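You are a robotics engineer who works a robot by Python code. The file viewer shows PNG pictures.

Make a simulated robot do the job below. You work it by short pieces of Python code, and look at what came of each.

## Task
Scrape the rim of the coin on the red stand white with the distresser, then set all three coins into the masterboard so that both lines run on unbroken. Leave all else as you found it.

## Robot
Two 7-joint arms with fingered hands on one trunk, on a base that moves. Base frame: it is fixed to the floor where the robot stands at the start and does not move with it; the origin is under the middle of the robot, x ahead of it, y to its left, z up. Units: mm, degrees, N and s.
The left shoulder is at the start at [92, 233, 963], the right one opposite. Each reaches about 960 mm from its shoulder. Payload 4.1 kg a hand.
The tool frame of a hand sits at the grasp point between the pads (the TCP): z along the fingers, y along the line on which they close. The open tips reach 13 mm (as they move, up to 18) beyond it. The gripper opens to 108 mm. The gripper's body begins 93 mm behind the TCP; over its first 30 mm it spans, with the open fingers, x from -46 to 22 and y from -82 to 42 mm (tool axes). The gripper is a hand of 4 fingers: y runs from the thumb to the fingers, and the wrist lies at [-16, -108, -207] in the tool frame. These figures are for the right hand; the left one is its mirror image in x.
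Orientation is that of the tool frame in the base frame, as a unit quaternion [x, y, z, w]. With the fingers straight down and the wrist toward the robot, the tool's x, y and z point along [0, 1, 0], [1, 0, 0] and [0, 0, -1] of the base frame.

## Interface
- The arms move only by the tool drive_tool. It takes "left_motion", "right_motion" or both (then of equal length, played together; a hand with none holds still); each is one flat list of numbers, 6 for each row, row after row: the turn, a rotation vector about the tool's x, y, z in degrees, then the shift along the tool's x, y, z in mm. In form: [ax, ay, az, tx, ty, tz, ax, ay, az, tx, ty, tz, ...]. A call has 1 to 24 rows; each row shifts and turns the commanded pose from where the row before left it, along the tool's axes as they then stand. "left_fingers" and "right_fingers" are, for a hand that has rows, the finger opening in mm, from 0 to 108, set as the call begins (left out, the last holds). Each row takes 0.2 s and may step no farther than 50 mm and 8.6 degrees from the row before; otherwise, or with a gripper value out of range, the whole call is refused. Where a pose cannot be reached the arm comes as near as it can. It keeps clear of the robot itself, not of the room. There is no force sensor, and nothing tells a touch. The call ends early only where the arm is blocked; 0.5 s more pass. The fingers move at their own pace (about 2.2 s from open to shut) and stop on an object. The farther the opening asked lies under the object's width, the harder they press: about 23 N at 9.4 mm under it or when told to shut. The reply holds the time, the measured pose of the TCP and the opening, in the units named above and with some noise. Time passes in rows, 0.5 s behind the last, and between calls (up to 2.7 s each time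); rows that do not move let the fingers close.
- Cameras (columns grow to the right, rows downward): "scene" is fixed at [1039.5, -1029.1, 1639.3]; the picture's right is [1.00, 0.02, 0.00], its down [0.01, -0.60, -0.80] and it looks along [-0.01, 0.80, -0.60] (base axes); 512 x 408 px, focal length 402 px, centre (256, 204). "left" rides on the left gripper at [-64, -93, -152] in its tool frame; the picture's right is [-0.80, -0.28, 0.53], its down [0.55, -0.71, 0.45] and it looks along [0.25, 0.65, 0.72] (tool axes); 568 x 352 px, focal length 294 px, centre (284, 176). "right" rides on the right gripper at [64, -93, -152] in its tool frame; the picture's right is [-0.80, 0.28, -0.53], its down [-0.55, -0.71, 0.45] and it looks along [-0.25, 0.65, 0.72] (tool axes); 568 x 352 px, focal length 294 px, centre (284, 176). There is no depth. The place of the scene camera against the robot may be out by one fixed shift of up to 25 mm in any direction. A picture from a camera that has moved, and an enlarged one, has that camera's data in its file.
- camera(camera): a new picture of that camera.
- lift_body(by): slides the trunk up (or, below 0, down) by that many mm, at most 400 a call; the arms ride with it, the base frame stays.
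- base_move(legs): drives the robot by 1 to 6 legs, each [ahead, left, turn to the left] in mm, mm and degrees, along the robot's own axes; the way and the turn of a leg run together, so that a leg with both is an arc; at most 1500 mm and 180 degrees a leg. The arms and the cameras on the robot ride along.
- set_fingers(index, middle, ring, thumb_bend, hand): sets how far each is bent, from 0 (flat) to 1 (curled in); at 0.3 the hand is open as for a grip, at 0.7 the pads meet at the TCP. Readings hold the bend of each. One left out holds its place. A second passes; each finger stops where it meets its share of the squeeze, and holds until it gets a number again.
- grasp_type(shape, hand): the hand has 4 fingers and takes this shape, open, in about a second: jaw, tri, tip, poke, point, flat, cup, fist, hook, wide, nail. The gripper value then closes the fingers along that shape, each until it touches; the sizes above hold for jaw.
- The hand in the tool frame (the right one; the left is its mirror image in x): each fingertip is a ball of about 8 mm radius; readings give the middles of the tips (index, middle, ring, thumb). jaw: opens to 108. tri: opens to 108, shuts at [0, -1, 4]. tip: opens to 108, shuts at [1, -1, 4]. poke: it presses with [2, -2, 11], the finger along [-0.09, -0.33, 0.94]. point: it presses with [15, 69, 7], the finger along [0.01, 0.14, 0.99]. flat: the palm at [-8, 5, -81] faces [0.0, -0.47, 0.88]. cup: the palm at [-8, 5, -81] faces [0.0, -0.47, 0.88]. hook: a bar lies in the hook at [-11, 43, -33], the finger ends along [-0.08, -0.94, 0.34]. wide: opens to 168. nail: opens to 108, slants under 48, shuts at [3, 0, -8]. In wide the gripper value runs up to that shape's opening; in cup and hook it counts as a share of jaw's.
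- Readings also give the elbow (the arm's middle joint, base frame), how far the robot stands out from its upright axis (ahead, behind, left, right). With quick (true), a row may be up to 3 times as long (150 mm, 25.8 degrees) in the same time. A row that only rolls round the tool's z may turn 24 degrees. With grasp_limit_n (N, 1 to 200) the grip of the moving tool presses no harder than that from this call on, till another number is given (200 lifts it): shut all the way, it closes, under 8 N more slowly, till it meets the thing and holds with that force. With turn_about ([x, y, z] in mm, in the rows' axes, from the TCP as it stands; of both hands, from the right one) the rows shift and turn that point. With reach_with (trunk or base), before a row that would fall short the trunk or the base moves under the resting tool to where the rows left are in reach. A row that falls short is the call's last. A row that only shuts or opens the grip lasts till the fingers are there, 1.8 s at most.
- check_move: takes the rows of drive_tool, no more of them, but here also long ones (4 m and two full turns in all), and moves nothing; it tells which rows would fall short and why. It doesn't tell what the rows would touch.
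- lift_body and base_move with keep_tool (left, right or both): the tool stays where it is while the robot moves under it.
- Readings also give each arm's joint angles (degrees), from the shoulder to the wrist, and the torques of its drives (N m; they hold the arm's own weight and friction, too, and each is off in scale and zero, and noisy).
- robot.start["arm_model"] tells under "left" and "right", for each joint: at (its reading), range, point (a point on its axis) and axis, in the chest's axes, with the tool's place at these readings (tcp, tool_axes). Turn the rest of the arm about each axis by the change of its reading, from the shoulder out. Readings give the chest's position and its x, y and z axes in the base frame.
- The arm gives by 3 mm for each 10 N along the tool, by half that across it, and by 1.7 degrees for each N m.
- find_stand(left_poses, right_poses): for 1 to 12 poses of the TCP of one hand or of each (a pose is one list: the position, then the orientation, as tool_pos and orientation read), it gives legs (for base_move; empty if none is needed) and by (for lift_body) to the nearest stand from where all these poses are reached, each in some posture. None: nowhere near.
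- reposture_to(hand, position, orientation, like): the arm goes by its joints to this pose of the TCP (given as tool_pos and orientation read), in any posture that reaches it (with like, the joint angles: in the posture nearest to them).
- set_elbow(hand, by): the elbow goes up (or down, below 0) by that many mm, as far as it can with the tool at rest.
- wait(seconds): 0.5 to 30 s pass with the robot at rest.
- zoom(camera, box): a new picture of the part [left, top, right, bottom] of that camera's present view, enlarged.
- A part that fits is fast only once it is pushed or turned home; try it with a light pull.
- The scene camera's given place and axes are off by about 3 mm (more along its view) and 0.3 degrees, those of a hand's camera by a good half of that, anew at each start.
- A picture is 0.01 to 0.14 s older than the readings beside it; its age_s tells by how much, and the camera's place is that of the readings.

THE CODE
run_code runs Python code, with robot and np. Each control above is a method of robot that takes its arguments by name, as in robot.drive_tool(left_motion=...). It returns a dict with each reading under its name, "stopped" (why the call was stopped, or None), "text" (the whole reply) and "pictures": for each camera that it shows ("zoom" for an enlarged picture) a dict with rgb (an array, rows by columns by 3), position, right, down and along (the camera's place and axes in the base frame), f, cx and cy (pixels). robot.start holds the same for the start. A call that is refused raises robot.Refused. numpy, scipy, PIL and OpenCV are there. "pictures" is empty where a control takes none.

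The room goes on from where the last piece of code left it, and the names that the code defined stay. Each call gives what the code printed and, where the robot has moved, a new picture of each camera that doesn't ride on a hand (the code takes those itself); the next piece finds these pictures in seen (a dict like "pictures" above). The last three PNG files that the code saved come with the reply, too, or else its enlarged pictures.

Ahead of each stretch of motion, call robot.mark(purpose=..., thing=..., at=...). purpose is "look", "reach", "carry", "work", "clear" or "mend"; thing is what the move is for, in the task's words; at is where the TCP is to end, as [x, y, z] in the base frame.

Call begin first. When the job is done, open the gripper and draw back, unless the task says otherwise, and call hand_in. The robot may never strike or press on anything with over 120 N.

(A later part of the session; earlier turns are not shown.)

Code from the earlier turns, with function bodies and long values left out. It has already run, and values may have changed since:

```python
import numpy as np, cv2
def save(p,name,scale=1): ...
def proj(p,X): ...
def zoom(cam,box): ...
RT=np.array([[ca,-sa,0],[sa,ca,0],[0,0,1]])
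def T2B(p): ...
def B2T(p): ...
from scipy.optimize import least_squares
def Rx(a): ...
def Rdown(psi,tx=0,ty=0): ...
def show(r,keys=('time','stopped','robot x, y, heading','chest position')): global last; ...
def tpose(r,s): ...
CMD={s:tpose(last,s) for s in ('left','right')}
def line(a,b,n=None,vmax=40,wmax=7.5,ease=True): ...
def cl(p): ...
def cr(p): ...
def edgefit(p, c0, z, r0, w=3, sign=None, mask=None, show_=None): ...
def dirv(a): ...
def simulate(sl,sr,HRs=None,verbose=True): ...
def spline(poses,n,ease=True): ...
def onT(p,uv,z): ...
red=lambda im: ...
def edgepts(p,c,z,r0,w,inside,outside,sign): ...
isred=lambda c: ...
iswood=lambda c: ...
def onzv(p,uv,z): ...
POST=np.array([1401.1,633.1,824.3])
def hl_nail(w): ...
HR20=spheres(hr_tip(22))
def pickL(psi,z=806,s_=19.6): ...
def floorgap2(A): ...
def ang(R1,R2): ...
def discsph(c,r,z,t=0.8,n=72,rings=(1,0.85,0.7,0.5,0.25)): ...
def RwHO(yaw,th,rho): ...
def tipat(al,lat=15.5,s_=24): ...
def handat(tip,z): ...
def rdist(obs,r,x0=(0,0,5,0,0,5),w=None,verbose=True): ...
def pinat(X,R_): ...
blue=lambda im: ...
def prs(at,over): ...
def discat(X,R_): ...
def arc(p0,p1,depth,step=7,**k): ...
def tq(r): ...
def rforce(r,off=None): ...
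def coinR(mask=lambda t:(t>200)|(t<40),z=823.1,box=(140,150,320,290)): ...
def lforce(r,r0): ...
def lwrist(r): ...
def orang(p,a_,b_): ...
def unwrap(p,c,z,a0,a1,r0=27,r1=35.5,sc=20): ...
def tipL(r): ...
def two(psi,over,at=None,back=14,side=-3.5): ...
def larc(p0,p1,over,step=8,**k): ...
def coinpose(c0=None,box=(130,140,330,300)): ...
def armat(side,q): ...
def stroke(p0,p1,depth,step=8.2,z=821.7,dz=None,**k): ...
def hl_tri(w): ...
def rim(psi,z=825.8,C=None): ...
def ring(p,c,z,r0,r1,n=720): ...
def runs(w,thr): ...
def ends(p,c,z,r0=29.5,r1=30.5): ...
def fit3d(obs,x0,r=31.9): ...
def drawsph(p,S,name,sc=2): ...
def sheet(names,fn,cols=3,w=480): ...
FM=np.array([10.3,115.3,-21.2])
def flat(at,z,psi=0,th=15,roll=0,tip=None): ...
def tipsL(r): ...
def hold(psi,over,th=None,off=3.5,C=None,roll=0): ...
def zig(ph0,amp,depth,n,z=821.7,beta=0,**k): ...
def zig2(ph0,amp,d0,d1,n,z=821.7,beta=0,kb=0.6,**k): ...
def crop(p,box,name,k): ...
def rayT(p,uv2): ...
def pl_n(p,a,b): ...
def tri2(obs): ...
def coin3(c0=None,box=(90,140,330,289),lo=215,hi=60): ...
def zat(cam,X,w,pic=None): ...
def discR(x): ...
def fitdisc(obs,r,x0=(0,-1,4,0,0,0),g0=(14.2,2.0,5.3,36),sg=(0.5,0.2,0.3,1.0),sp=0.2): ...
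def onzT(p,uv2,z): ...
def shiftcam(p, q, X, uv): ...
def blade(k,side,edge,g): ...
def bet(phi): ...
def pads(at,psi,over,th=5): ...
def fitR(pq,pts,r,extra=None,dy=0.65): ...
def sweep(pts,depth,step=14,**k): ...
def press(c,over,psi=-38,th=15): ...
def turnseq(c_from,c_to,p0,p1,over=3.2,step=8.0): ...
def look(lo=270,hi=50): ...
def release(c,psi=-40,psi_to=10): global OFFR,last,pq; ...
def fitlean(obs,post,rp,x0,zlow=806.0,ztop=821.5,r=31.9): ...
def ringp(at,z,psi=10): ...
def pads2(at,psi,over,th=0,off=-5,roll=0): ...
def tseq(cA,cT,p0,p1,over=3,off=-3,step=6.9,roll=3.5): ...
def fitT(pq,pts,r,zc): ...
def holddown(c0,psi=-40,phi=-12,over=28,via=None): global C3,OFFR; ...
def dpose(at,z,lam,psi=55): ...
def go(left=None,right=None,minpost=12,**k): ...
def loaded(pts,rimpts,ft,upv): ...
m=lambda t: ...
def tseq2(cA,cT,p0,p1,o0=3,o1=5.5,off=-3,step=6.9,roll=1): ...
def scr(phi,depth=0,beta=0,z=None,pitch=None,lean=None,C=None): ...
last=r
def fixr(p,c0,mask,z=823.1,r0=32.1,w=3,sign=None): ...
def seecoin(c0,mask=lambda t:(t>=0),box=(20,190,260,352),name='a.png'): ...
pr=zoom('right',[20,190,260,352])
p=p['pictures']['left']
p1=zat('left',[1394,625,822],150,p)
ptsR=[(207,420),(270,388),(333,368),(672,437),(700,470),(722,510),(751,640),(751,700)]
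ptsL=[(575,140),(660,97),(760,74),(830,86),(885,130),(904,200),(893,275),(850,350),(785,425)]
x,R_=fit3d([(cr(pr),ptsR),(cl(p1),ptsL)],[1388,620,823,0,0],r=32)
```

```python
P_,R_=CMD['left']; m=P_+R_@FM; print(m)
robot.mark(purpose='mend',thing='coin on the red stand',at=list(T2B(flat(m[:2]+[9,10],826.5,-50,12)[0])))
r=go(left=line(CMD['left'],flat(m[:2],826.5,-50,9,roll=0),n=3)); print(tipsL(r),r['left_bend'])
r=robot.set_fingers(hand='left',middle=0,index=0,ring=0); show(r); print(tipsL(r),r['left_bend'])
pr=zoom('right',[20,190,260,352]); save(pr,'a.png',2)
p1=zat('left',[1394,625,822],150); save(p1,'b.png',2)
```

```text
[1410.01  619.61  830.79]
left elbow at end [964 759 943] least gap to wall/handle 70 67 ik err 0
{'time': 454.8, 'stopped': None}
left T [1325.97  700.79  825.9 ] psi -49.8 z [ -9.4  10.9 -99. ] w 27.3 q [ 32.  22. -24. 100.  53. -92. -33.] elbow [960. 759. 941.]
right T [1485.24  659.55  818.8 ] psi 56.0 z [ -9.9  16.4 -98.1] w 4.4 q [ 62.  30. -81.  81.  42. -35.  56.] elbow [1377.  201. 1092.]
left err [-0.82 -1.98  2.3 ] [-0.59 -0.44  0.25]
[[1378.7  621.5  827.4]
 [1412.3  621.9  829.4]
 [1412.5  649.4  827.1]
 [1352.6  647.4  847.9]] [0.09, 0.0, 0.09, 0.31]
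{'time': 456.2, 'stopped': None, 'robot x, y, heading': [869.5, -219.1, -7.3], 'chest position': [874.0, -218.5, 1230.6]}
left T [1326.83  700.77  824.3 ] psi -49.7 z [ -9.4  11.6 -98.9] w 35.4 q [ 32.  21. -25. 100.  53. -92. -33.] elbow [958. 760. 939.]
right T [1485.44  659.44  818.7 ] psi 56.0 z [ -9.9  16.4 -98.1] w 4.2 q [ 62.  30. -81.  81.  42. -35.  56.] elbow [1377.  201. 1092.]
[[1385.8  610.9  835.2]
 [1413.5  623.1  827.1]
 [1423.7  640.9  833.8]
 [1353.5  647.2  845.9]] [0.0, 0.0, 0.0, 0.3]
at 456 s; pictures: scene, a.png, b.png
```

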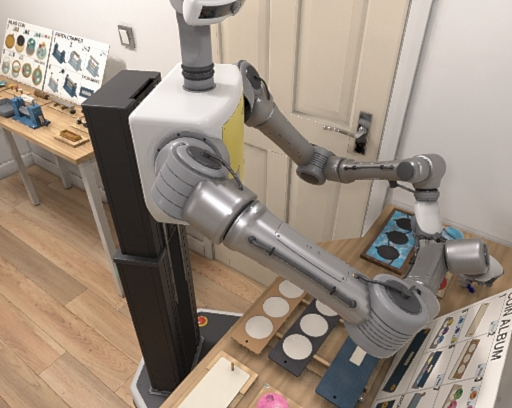

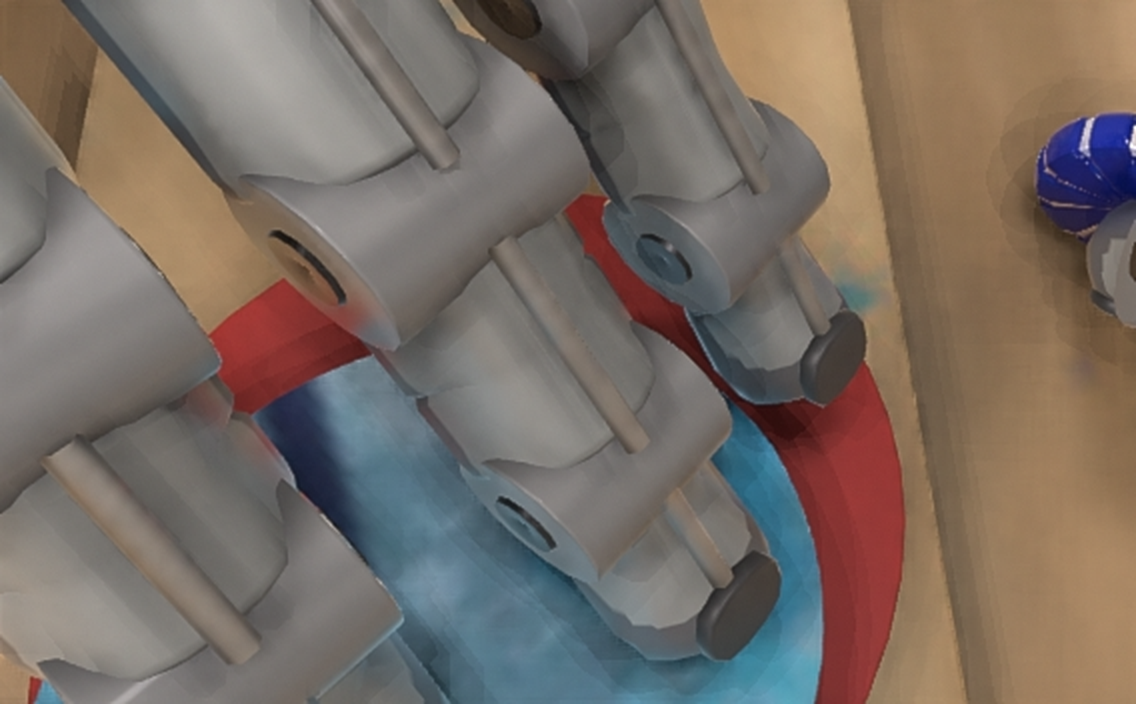

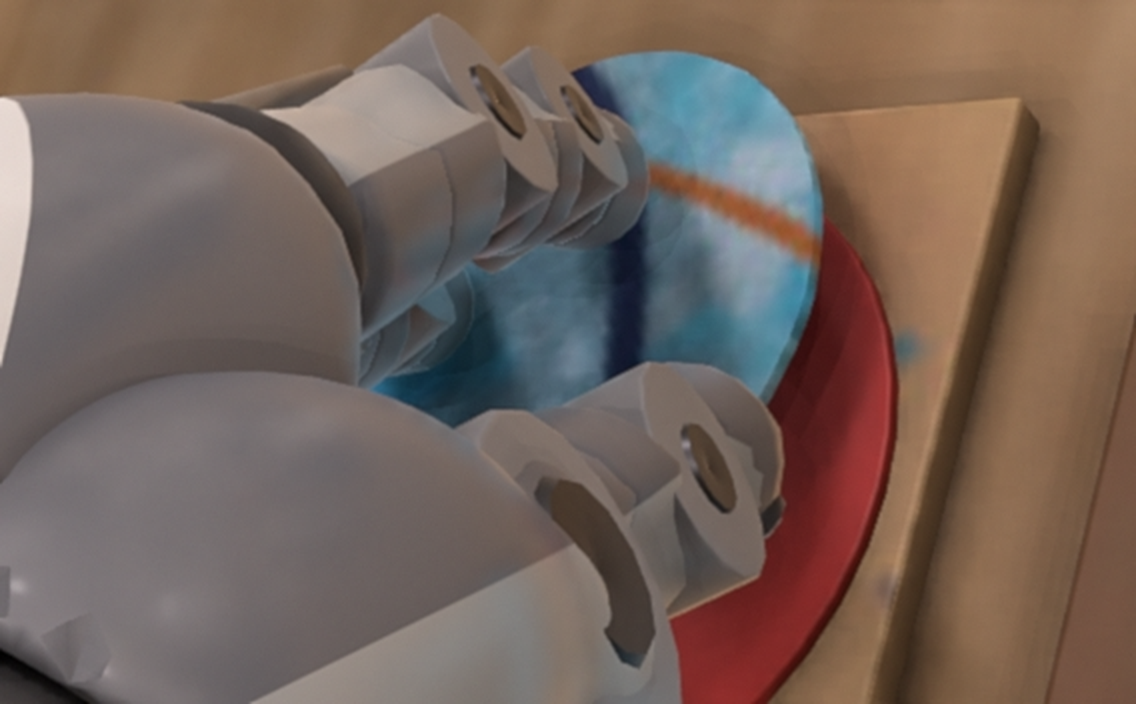

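```python
ptsR=[(252,415),(310,380),(370,356),(728,396),(770,440),(803,510),(822,600),(821,690),(40,682)]
ptsL=[(575,68),(660,51),(740,69),(790,115),(817,200),(810,290),(770,390)]
x,R_=fit3d([(cr(pr),ptsR),(cl(p1),ptsL)],[1394,620,823,0,0],r=32)
print(np.linalg.norm(x[:2]-POST[:2]))
c,res_,n=fixr(cr(pr),x,lambda t:(t<40)|(t>345)|((t>105)&(t<125))); print(c,res_,n,ends(cr(pr),c,823.1))
for uv in [(815,252),(583,70)]:
    q=onzT(cl(p1),uv,823.1); print(q.round(1),np.degrees(np.arctan2(*(q[:2]-x[:2])[::-1])).round())
```

```text
centre [1395.16  619.7   821.94] normal [0.06 0.06 1.  ] tilt 4.6 res 0.69 low [1417.32  642.64  819.38] high [1373.01  596.75  824.5 ]
14.65645961728666
[1394.33  618.22] 0.05 24 {'orange': [], 'blue': [(120.9, 9.5)]}
[1364.3  614.3  823.1] -170.0
[1403.8  589.3  823.1] -74.0
at 456 s; pictures: none, as the robot has not moved
```

```python
m2=m[:2]+[2.5,13]
sl=line(CMD['left'],flat(m2,827,-48,12),n=6)+[flat(m2,z_,-48,12) for z_ in (828,829,830,831.5,833,836)]
r=go(left=sl); print(tipsL(r),r['left_bend'])
c=seecoin((1397,631),mask=lambda t:(t<50)|(t>320)|((t>110)&(t<150)))
```

```text
left elbow at end [972 766 953] least gap to wall/handle 86 60 ik err 0
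{'time': 459.1, 'stopped': None}
left T [1324.25  712.83  840.6 ] psi -47.7 z [-13.3  15.6 -97.9] w 35.4 q [ 34.  22. -25. 100.  52. -96. -29.] elbow [967. 768. 951.]
right T [1485.49  659.72  818.5 ] psi 56.0 z [ -9.9  16.4 -98.1] w 4.3 q [ 62.  30. -81.  81.  42. -35.  56.] elbow [1377.  201. 1092.]
left err [-2.2   0.02  1.36] [ 0.1  -0.36  0.19]
[[1386.5  624.7  845.5]
 [1412.2  632.3  839.8]
 [1423.4  656.   844.1]
 [1353.4  659.3  858.9]] [0.0, 0.0, 0.0, 0.3]
[1397.99  631.46] 1.22 11 {'orange': [], 'blue': []}
at 459 s; pictures: scene, a.png
```

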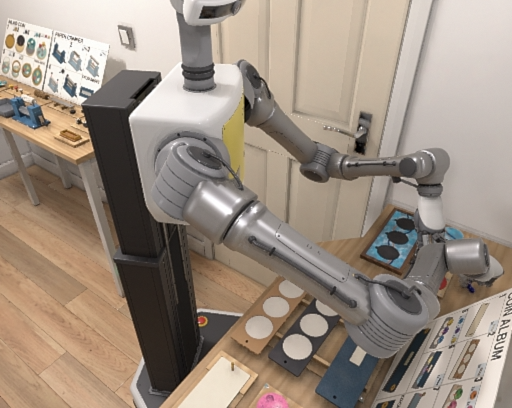

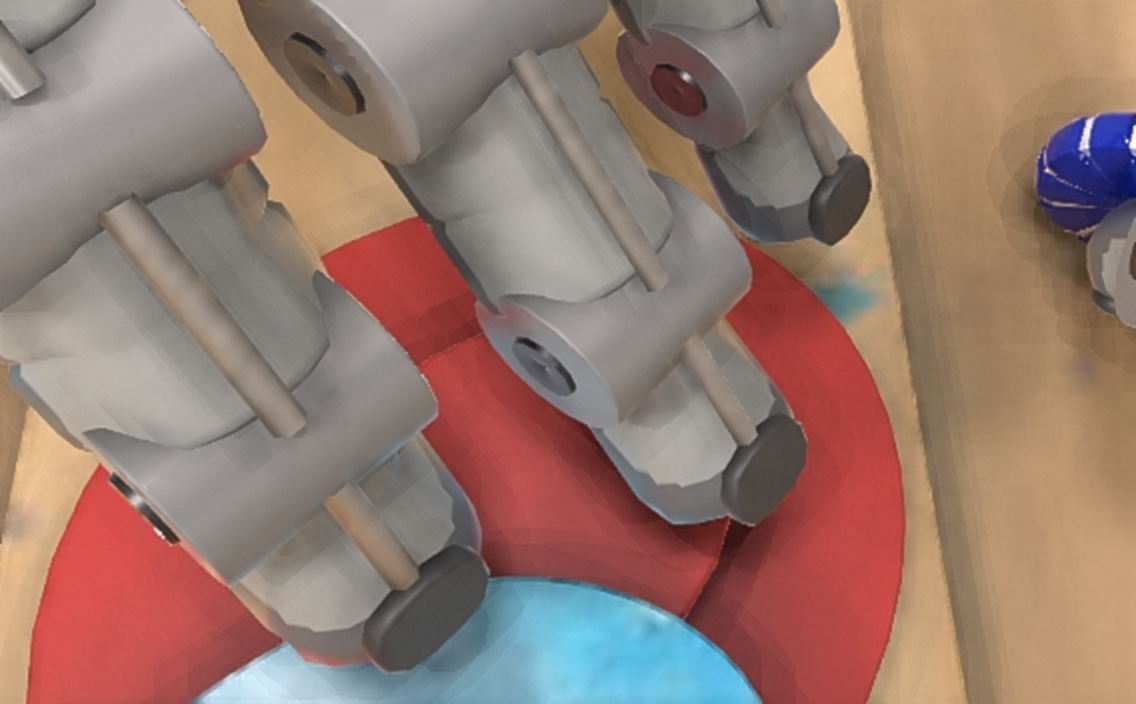

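```python
p=robot.camera(camera='left')['pictures']['left']; p1=zat('left',[1398,605,818],150,p); save(p1,'b.png',2)
pr=zoom('right',[20,250,220,352]); save(pr,'a.png',2)
p2=zat('scene',[1398,605,818],85); save(p2,'c.png',2)
```

```text
at 459 s; pictures: b.png, a.png, c.png
```

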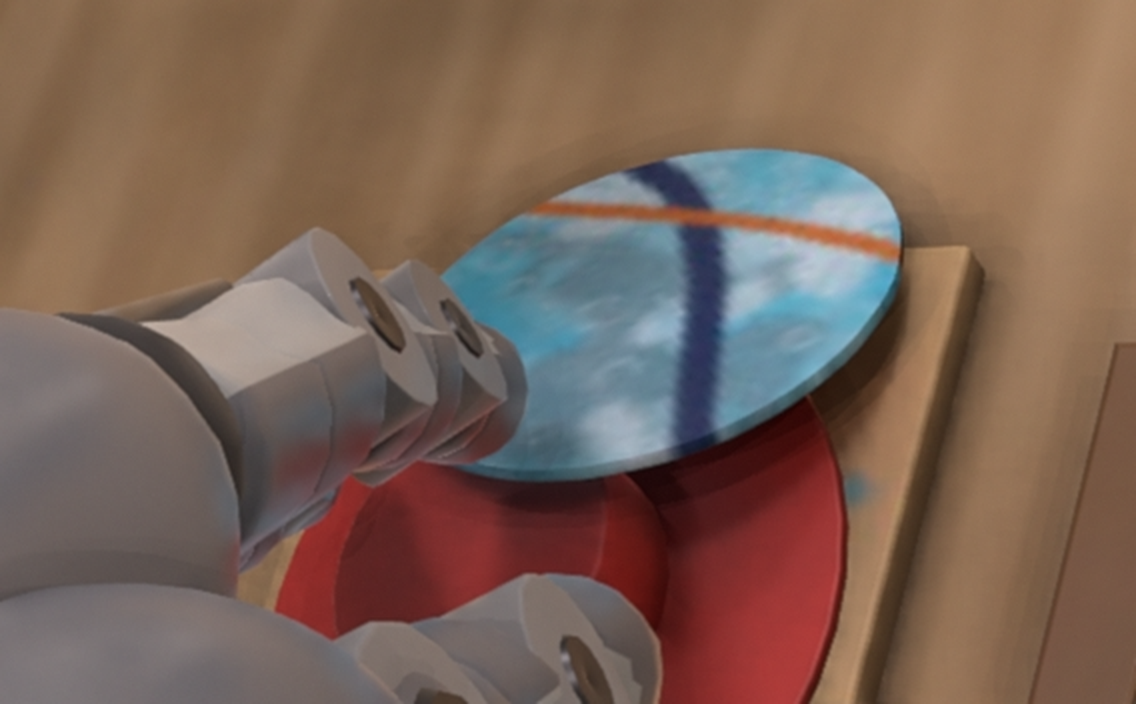

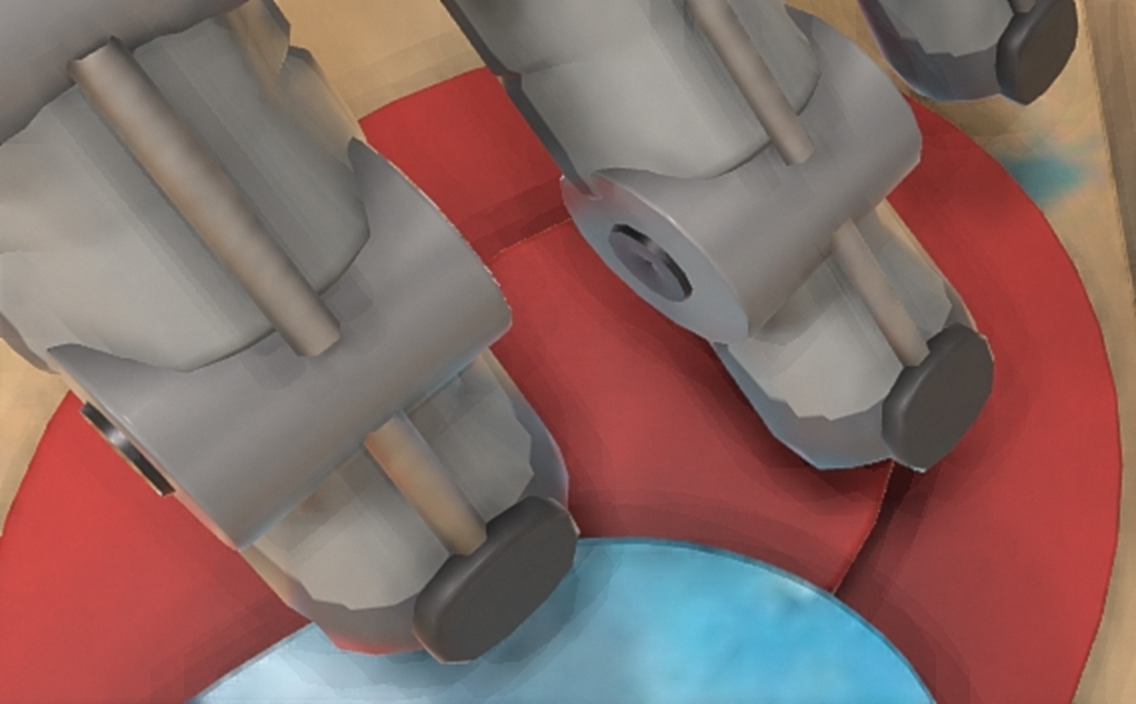

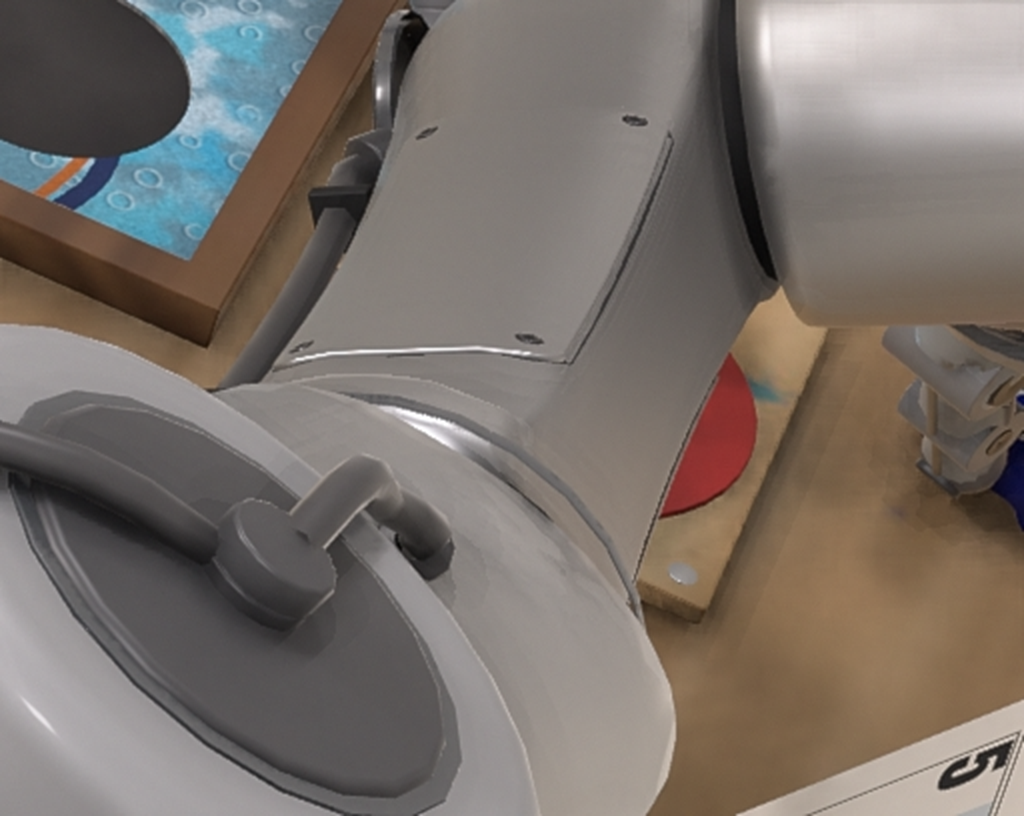

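```python
ptsR=[(190,702),(250,660),(310,624),(580,539),(660,541),(750,560),(830,594),(890,645),(933,700)]
ptsL=[(447,270),(520,215),(620,172),(750,149),(840,162),(885,192),(901,240),(885,290),(830,362),(760,410),(680,447),(580,467),(490,464)]
x,R_=fit3d([(cr(pr),ptsR),(cl(p1),ptsL)],[1388,600,816,18,-8],r=32)
print(np.linalg.norm(x[:2]-POST[:2]),np.degrees(np.arctan2(*(x[:2]-POST[:2])[::-1])))
xx,c_,n_=fitlean([(cr(pr),ptsR),(cl(p1),ptsL)],POST,19,[35,-110])
for uv in [(360,505),(335,580),(345,530),(605,490),(606,540),(600,570)]: 
    q=onzT(cl(p1),uv,821.5); print(q.round(1),np.linalg.norm(q[:2]-POST[:2]).round(1))
for uv in [(495,255),(565,220),(890,465),(878,520),(835,592)]: 
    q=onzT(cr(pr),uv,821.5); print(q.round(1),np.linalg.norm(q[:2]-POST[:2]).round(1))
```

```text
centre [1391.91  595.47  815.36] normal [-0.06 -0.43  0.9 ] tilt 25.5 res 1.2 low [1388.01  566.85  801.58] high [1395.81  624.08  829.15]
38.74137009463115 -103.72590339698112
D,az [  39.1 -103.5] centre [1391.9  594.6  816.9] tilt 17.0 res [-0.5 -0.3 -0.1  0.1  0.3  0.4  0.1  0.4  0.5  2.2  3.8  5.3  5.8  4.2  1.7  0.   0.   0.3  1.2  1.6  2.2  1.9] high [1399.   624.3  826.2]
[1419.6  626.   821.5] 19.8
[1419.8  635.8  821.5] 18.9
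[1420.7  629.3  821.5] 20.0
[1384.7  623.3  821.5] 19.1
[1382.7  629.3  821.5] 18.8
[1382.3  632.9  821.5] 18.8
[1390.1  648.4  821.5] 18.8
[1395.   650.6  821.5] 18.5
[1418.1  626.6  821.5] 18.2
[1416.8  622.6  821.5] 18.9
[1413.3  618.2  821.5] 19.2
at 459 s; pictures: none, as the robot has not moved
```

```python
AZ=-103.7; dz_=dirv(AZ); Cf=np.r_[POST[:2]+40.7*dz_[:2],823.1]; mp=POST[:2]+14.5*dz_[:2]; print(Cf,mp)
NOTCH=np.array([20.3,0.3,6.0])
def push(t,z=820.9): return scr(AZ,depth=t-1.7,beta=10,z=z,C=Cf)
Pn,Rn=CMD['right']
sr=spline([(Pn,Rn),(Pn+[0,0,14],Rn),(np.array([1472,595,842.]),Rdown(38)@Rx(-6)),(np.array([1430,545,840.]),Rdown(15)@Rx(-6)),push(-10,z=826),push(-4)],14)
sl=line(CMD['left'],flat(mp,839,-40,15),n=6)
print(push(-4)[0],push(30)[0])
o=simulate(sl,sr,HR20)
o=simulate([flat(mp-dz_[:2]*t,829,-40,15) for t in (0,10,20,28,28)],[push(t) for t in (0,10,20,30,38)],HR20)
```

```text
[1391.46  593.56  823.1 ] [1397.67  619.01]
[1380.1   536.66  826.84] [1388.15  569.69  826.84]
hands, Lwall, Lposter, Rwall, Rposter, eL, eR, Lelbow v,z, Relbow z, q6L, q6R
[[  35   90  180   67   30    0    0  765  951 1101  -96  -36]
 [  36   97  177   71   41    0    0  762  948 1095  -96  -40]
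 [  40   99  174   77   52    0    0  760  945 1089  -97  -46]
 [  43  102  171   85   64    0    0  757  942 1084  -98  -53]
 [  47  105  169   94   72    0    0  754  939 1078  -99  -60]
 [  50  107  168  104   72    0    0  752  937 1071 -100  -67]
 [  54  107  168  115   74    0    0  752  937 1062 -100  -74]
 [  55  107  168  129   74    0    0  752  937 1052 -100  -81]
 [  55  107  168  142   66    0    0  752  937 1041 -100  -88]
 [  52  107  168  155   64    0    0  752  937 1030 -100  -95]
 [  51  107  168  173   65    0    0  752  937 1017 -100 -101]
 [  49  107  168  186   65    0    0  752  937 1006 -100 -106]
 [  45  107  168  192   65    0    0  752  937  999 -100 -110]
 [  35  107  168  192   68    0    0  752  937  996 -100 -110]]
hands, Lwall, Lposter, Rwall, Rposter, eL, eR, Lelbow v,z, Relbow z, q6L, q6R
[[  33  109  167  191   71    0    0  750  934  994  -99 -110]
 [  33  105  176  188   79    0    0  754  937  995  -98 -109]
 [  33  101  185  186   88    0    0  758  940  997  -98 -108]
 [  32   97  192  183   96    0    0  761  943  999  -98 -108]
 [  24   97  192  182  104    0    0  761  943 1001  -98 -107]]
at 459 s; pictures: none, as the robot has not moved
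```

```python
robot.mark(purpose='mend',thing='coin on the red stand',at=list(T2B(push(-4)[0])))
r=go(left=sl,right=sr); print(tipsL(r),r['left_bend'])
pr=zoom('right',[90,110,330,259]); save(pr,'a.png',2)
p1=zat('left',[1398,605,818],150); save(p1,'b.png',2)
```

```text
least gap hands 35.0 right to wall/poster 67.0 30.0 right elbow z 996.0
left elbow at end [961 752 937] least gap to wall/handle 90 62 ik err 0
{'time': 462.5, 'stopped': None}
left T [1300.86  685.59  849.3 ] psi -39.6 z [-19.6  16.7 -96.6] w 35.4 q [  31.   21.  -27.  108.   45. -100.  -17.] elbow [959. 752. 939.]
right T [1378.66  537.27  826.5 ] psi -4.2 z [ 10.8  -1.3 -99.4] w 3.2 q [  48.   23.  -75.  106.   11. -111.  112.] elbow [1319.  204.  997.]
left err [-0.66 -0.64  0.94] [ 0.13 -0.19  0.35]
right err [-1.44  0.62 -0.34] [-0.32 -0.19 -0.03]
[[1375.1  607.2  848.4]
 [1398.8  619.   840.6]
 [1407.1  643.4  846.8]
 [1338.1  636.3  864.4]] [0.0, 0.0, 0.0, 0.3]
at 463 s; pictures: scene, a.png, b.png
```

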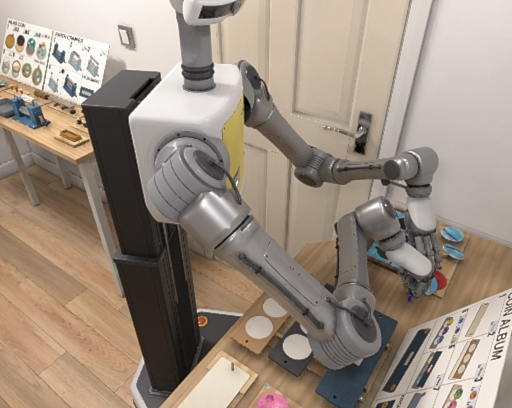

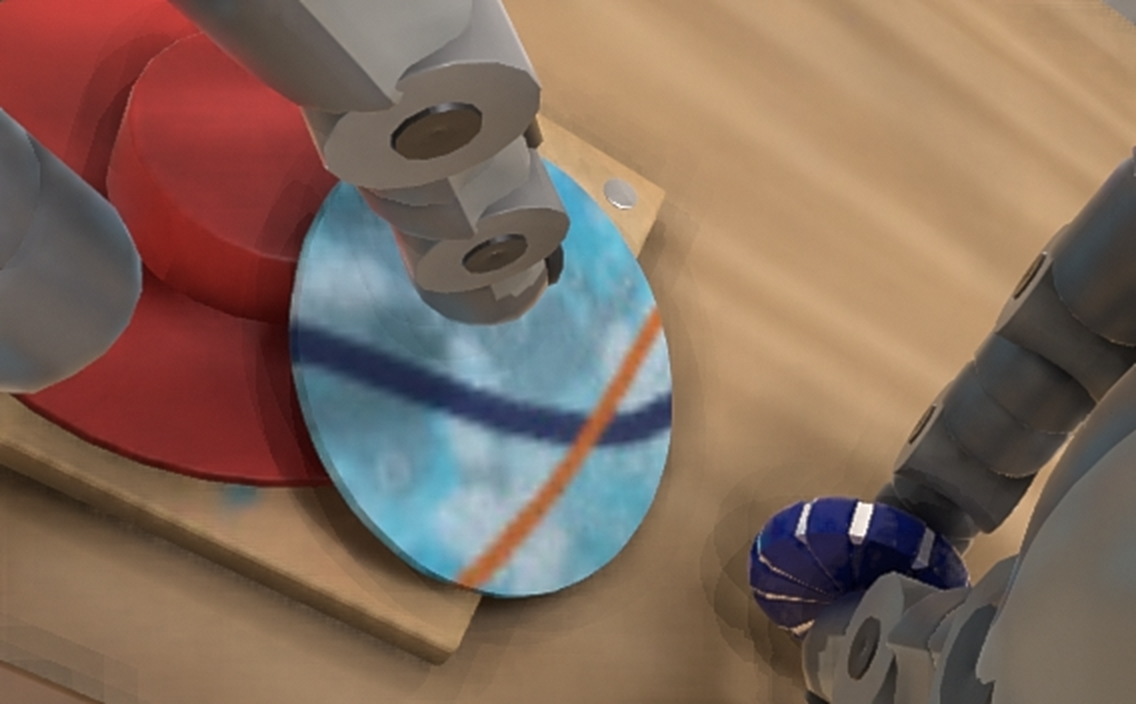

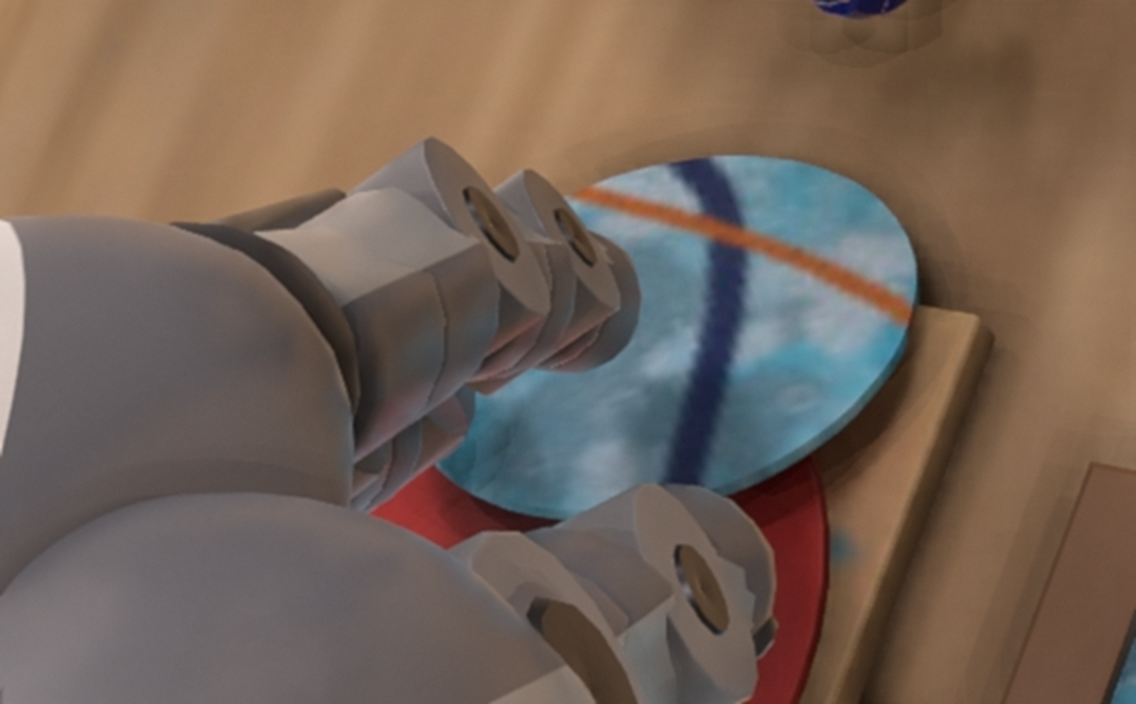

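```python
mp2=mp+[0,0.4]
r=go(left=[flat(mp2,z_,-40,15) for z_ in (836,833.5,832,831,830,829.3)]); print(tipsL(r),r['left_bend'])
pr=zoom('right',[90,110,330,259]); save(pr,'a.png',2)
p1=zat('left',[1398,605,818],150); save(p1,'b.png',2)
```

```text
left elbow at end [957 752 935] least gap to wall/handle 106 79 ik err 0
{'time': 464.1, 'stopped': None}
left T [1301.34  687.02  840.5 ] psi -39.6 z [-19.6  16.7 -96.6] w 35.4 q [ 31.  21. -27. 107.  45. -98. -18.] elbow [953. 751. 940.]
right T [1378.99  537.5   826.9 ] psi -4.2 z [ 10.8  -1.3 -99.4] w 3.2 q [  48.   23.  -75.  106.   11. -111.  112.] elbow [1319.  199.  997.]
left err [-0.18  0.38  1.84] [ 0.13 -0.19  0.35]
[[1375.6  608.6  839.6]
 [1398.   622.1  832.2]
 [1407.6  644.9  838. ]
 [1338.5  637.7  855.6]] [0.0, 0.0, 0.0, 0.3]
at 464 s; pictures: scene, a.png, b.png
```

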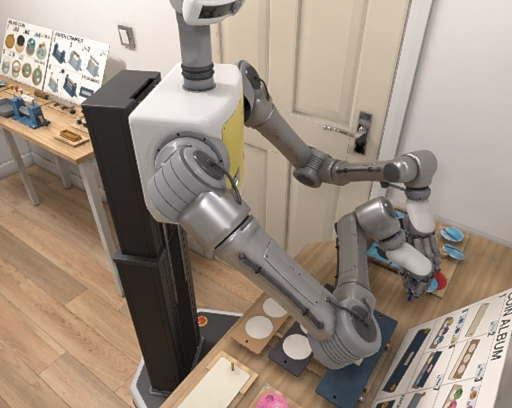

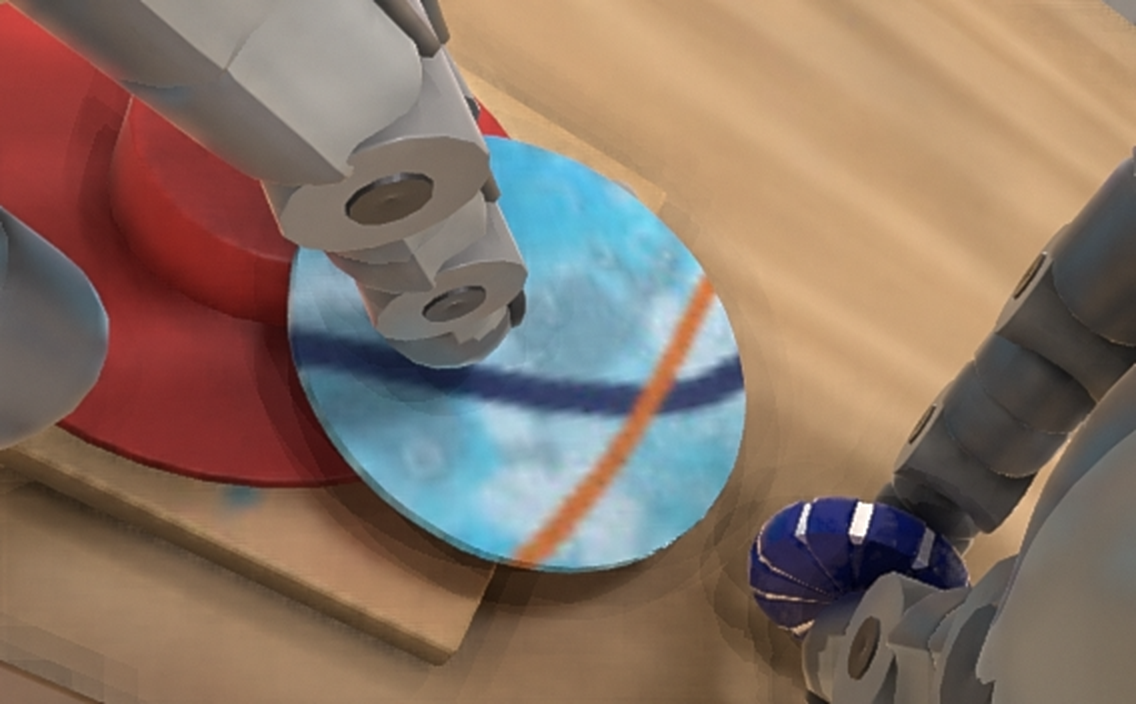

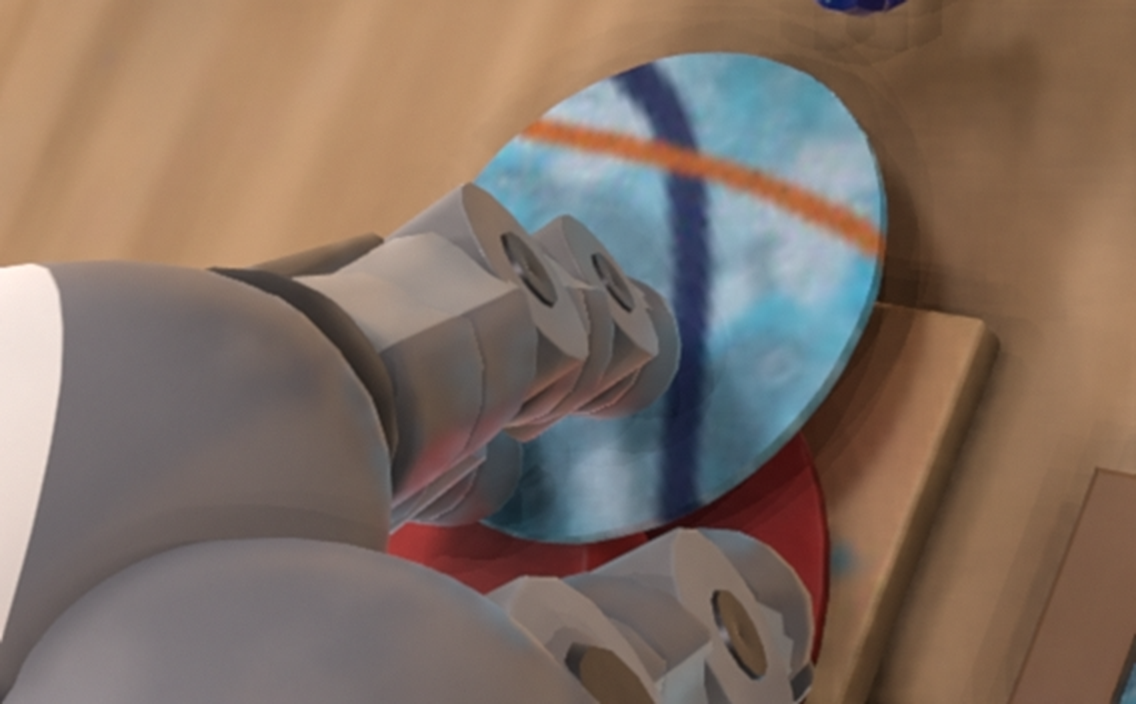

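```python
ptsR=[(495,136),(570,158),(650,209),(710,280),(743,370),(740,450),(700,520),(640,557),(560,568),(480,550),(400,505),(330,428),(293,340),(298,255)]
ptsL=[(478,180),(530,124),(620,72),(720,52),(810,75),(865,135),(883,220),(868,310),(820,395),(750,468),(660,521),(560,540),(490,522)]
x,R_=fit3d([(cr(pr),ptsR),(cl(p1),ptsL)],[1391,594,822,3,0],r=32)
print(np.linalg.norm(x[:2]-POST[:2]),np.degrees(np.arctan2(*(x[:2]-POST[:2])[::-1])))
P,R=tpose(last,'right'); print(P+R@NOTCH,P+R@np.array([6.8,0.5,3.2]))
```

```text
centre [1398.32  593.24  813.7 ] normal [-0.06 -0.06  1.  ] tilt 5.0 res 1.49 low [1376.07  570.41  810.88] high [1420.56  616.07  816.51]
39.95636646468202 -93.9961428454478
[1381.43  557.64  820.86] [1380.33  544.2   823.74]
at 464 s; pictures: none, as the robot has not moved
```

```python
def fitpiv(obs,post,rp,x0,r=32,ztop=821.5):
    th=np.linspace(0,2*np.pi,1440,endpoint=False)
    def pose(x):
        D,az,tau=x; tau=np.radians(tau); s=(D-rp)/np.cos(tau)
        d=dirv(az); n=np.sin(tau)*d+[0,0,np.cos(tau)]; e1=np.cos(tau)*d-[0,0,np.sin(tau)]; e2=np.cross(n,e1)
        c=np.r_[post[:2],ztop]+rp*d+s*e1+1.6*n
        return c,n,c+r*(np.outer(np.cos(th),e1)+np.outer(np.sin(th),e2))
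    def f(x):
        c,n,X=pose(x); o=[]
        for p,pts in obs:
            uv=proj(p,X@RT.T)*2; dist=np.linalg.norm(B2T(p['position'])-c)
            for q in pts:
                d=np.linalg.norm(uv-q,axis=1); k=d.argmin(); t=uv[(k+1)%len(uv)]-uv[k-1]; t/=np.linalg.norm(t)
                e=np.array(q)-uv[k]; o.append((e[0]*t[1]-e[1]*t[0])/2*dist/p['f'])
        return np.array(o)
    s=least_squares(f,np.array(x0,float),loss='soft_l1',diff_step=1e-4); c,n,X=pose(s.x)
    print('D,az,tilt',s.x.round(1),'centre',c.round(1),'res',np.abs(s.fun).max().round(1),'low',X[X[:,2].argmin()].round(1)); return s.x,c
fitpiv([(cr(pr),ptsR)],POST,19,[40,-104,5]); fitpiv([(cl(p1),ptsL)],POST,19,[40,-104,5])
for uv in [(135,92),(128,150),(175,212),(250,250),(290,260)]: 
    q=onzT(cr(pr),uv,821.5); print(q.round(1),np.linalg.norm(q[:2]-POST[:2]).round(1))
```

```text
D,az,tilt [  39.8 -100.6    5.5] centre [1393.8  593.8  821.1] res 0.5 low [1387.9  562.5  818. ]
D,az,tilt [  37.3 -104.3    6.7] centre [1391.8  596.7  820.9] res 1.0 low [1384.   565.9  817.2]
[1396.2  649.8  821.5] 17.4
[1388.1  646.   821.5] 18.4
[1383.4  637.8  821.5] 18.3
[1383.7  628.9  821.5] 17.9
[1385.2  624.6  821.5] 18.1
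at 464 s; pictures: none, as the robot has not moved
```

```python
r=go(left=[flat(mp2,828.4,-40,15),flat(mp2,827.9,-40,15)],right=[push(-2.5,820.3),push(-1,820)]); print(tipsL(r),r['left_bend'])
pr=zoom('right',[90,110,330,259]); save(pr,'a.png',2)
c,res_,n=fixr(cr(pr),(1393,594),lambda t:(t>150)|(t<10),w=4); print(c,res_,n)
print(edgefit(cr(pr),c,823.1,32,w=3,sign=blue,mask=lambda t:(t>150)|(t<10)))
```

```text
least gap hands 35.0 right to wall/poster 191.0 69.0 right elbow z 998.0
left elbow at end [957 752 935] least gap to wall/handle 107 81 ik err 0
{'time': 464.9, 'stopped': None}
left T [1300.16  686.08  838.4 ] psi -39.6 z [-19.5  16.3 -96.7] w 35.4 q [ 31.  21. -27. 107.  45. -98. -18.] elbow [950. 753. 936.]
right T [1379.65  539.53  827.4 ] psi -4.2 z [ 10.8  -1.3 -99.4] w 3.2 q [  48.   22.  -75.  106.   11. -110.  112.] elbow [1319.  203. 1003.]
left err [-1.36 -0.55  1.14] [-0.11 -0.26  0.37]
right err [-1.16 -0.04  1.46] [-0.32 -0.19 -0.03]
[[1374.4  607.7  837.9]
 [1396.6  620.4  830.1]
 [1406.4  643.9  836.2]
 [1337.4  636.8  853.7]] [0.0, 0.0, 0.0, 0.3]
[1392.51  595.27] 0.1 67
(array([1392.54,  595.34,   32.17]), np.float64(0.11159085752803577), np.int64(73))
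at 465 s; pictures: scene, a.png
```

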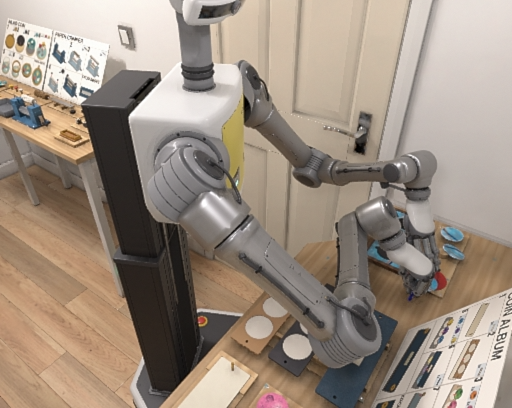

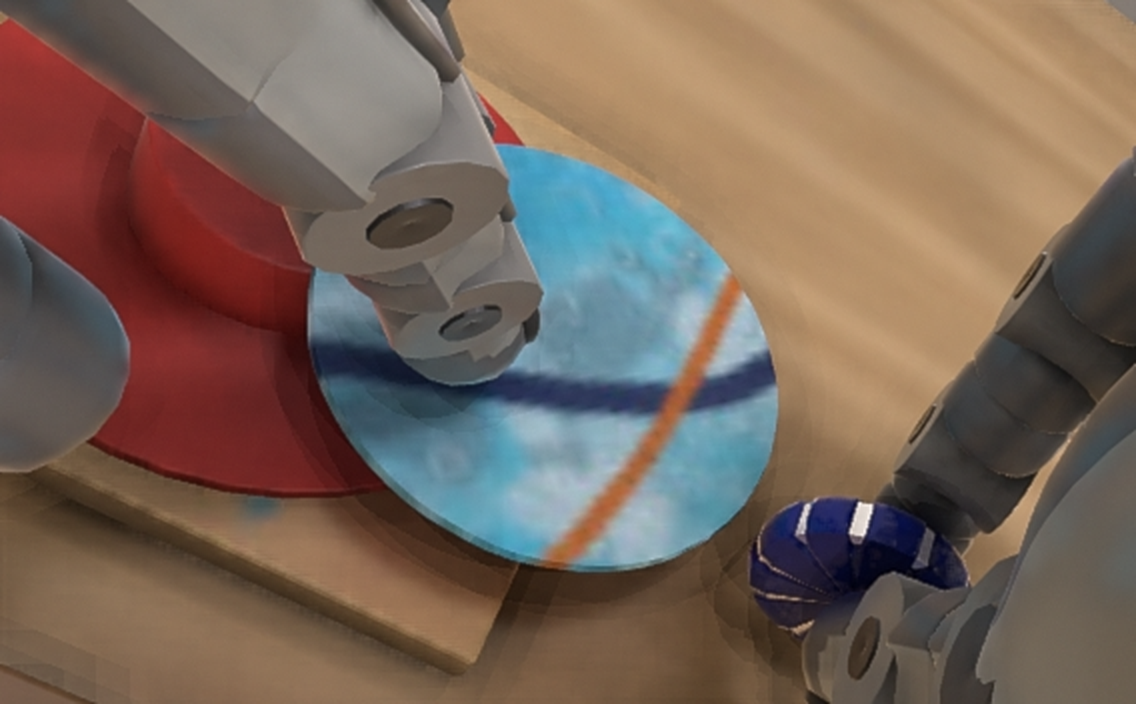

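```python
robot.mark(purpose='mend',thing='coin on the red stand',at=list(T2B(push(31)[0])))
ts=[0,3,8,14,20,25,28,29]
sl=[flat(mp2-dz_[:2]*max(0,t-1.5)*0.92,828.0,-40,15) for t in ts]
sr=[push(t+2,820.3) for t in ts]
r=go(left=sl,right=sr); print(tipsL(r),r['left_bend'])
pr=zoom('right',[90,110,330,259]); save(pr,'a.png',2)
c,res_,n=fixr(cr(pr),(1399,623),lambda t:(t>170)|(t<0),w=5); print(c,res_,n,ends(cr(pr),c,823.1))
```

```text
least gap hands 29.0 right to wall/poster 183.0 73.0 right elbow z 999.0
left elbow at end [959 762 943] least gap to wall/handle 97 66 ik err 0
{'time': 467.0, 'stopped': None}
left T [1305.54  710.04  839.7 ] psi -39.5 z [-19.5  16.6 -96.7] w 35.4 q [ 32.  22. -25. 104.  46. -98. -21.] elbow [955. 760. 936.]
right T [1387.35  571.76  826.7 ] psi -4.5 z [ 10.4  -1.2 -99.5] w 3.2 q [  50.   19.  -75.  100.   13. -108.  112.] elbow [1319.  233. 1004.]
left err [-1.98 -1.18  2.34] [ 0.06 -0.28  0.47]
right err [-1.04  1.1   0.46] [-0.2   0.01 -0.28]
[[1379.9  631.8  839. ]
 [1404.3  644.8  831.4]
 [1411.9  668.1  837.5]
 [1342.8  660.8  854.9]] [0.0, 0.0, 0.0, 0.3]
[1399.72  621.95] 0.1 58 {'orange': [(200.2, 6.0), (320.1, 6.0)], 'blue': [(128.9, 11.0), (293.6, 10.0)]}
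at 467 s; pictures: scene, a.png
```

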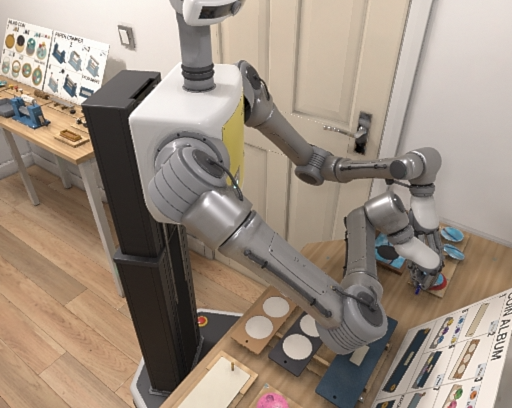

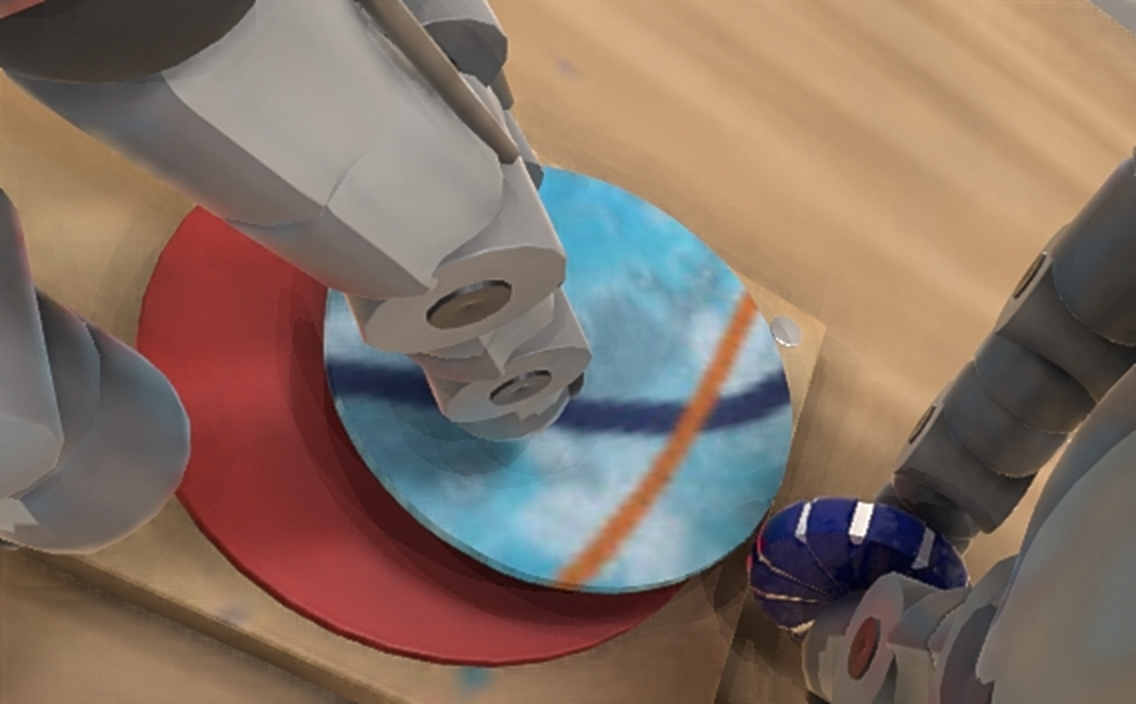

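```python
mp3=mp2-dz_[:2]*27.5*0.92; cA=np.array([1401.5,632.5])
sl=[flat(mp3,z_,-40,15) for z_ in (830,832.5,835,837,838,839)]
sr=[push(t,820.8) for t in (31,32,35,38.5,41,41.7)]
wait_=scr(-45,-32,z=830,C=POST)
sr2=spline([sr[-1],push(33,823),scr(-85,-26,beta=5,z=828,C=POST),wait_],10)
sl2=[sl[-1]]*2+line(sl[-1],pads2(cA,2,-9,off=-3,roll=2),n=8)
o=simulate(sl+sl2,sr+sr2,HR20,verbose=False); print(o[:,0].round(),o[:,4].round())
o=simulate(tseq2(cA,cA,2,-50),[wait_],HR20,verbose=False); print(o[:,0].round())
```

```text
[28. 27. 24. 20. 18. 17. 30. 44. 51. 53. 54. 51. 49. 48. 47. 45.] [ 97.  98. 101. 104. 106. 107.  97.  90.  82.  78.  77.  77.  74.  64.  56.  52.]
[45. 46. 48. 49. 49. 49. 50. 50.]
at 467 s; pictures: none, as the robot has not moved
```

```python
robot.mark(purpose='mend',thing='coin on the red stand',at=list(T2B(wait_[0])))
r=go(left=sl+sl2,right=sr+sr2)
r=robot.set_fingers(hand='left',middle=0,index=0.09,ring=0.09); show(r); print(tipsL(r),r['left_bend'])
c=seecoin((1402,632),box=(40,140,280,289))
```

```text
least gap hands 17.0 right to wall/poster 109.0 52.0 right elbow z 1005.0
left elbow at end [901 636 867] least gap to wall/handle 97 65 ik err 0
{'time': 471.4, 'stopped': None}
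left T [1303.55  617.43  825.2 ] psi 2.0 z [ -0.6   3.7 -99.9] w 35.4 q [ 18.  13. -37. 116.   6. -87.  22.] elbow [897. 677. 878.]
right T [1459.66  573.53  836.  ] psi 44.0 z [  7.7   6.7 -99.5] w 3.2 q [ 56.  39. -80. 102.  20. -60.  76.] elbow [1376.  136. 1086.]
left err [-1.18 -1.22  1.47] [0.1  0.28 0.05]
right err [-0.33  0.89  0.06] [-0.35 -0.1  -0.51]
{'time': 472.3, 'stopped': None, 'robot x, y, heading': [869.5, -219.1, -7.3], 'chest position': [873.7, -219.4, 1230.7]}
left T [1303.52  617.29  825.2 ] psi 2.0 z [ -0.6   3.7 -99.9] w 27.6 q [ 18.  13. -37. 116.   6. -87.  22.] elbow [897. 677. 878.]
right T [1459.39  573.58  836.  ] psi 44.5 z [  7.5   6.9 -99.5] w 3.2 q [ 56.  39. -80. 102.  20. -59.  76.] elbow [1378.  136. 1084.]
[[1397.1  608.6  839.8]
 [1419.   633.1  847.1]
 [1397.9  653.2  841.3]
 [1358.4  603.9  854.5]] [0.09, 0.0, 0.09, 0.3]
[1400.31  632.82] 0.15 54 {'orange': [(324.5, 5.5)], 'blue': [(297.8, 8.5)]}
at 472 s; pictures: scene, a.png
```

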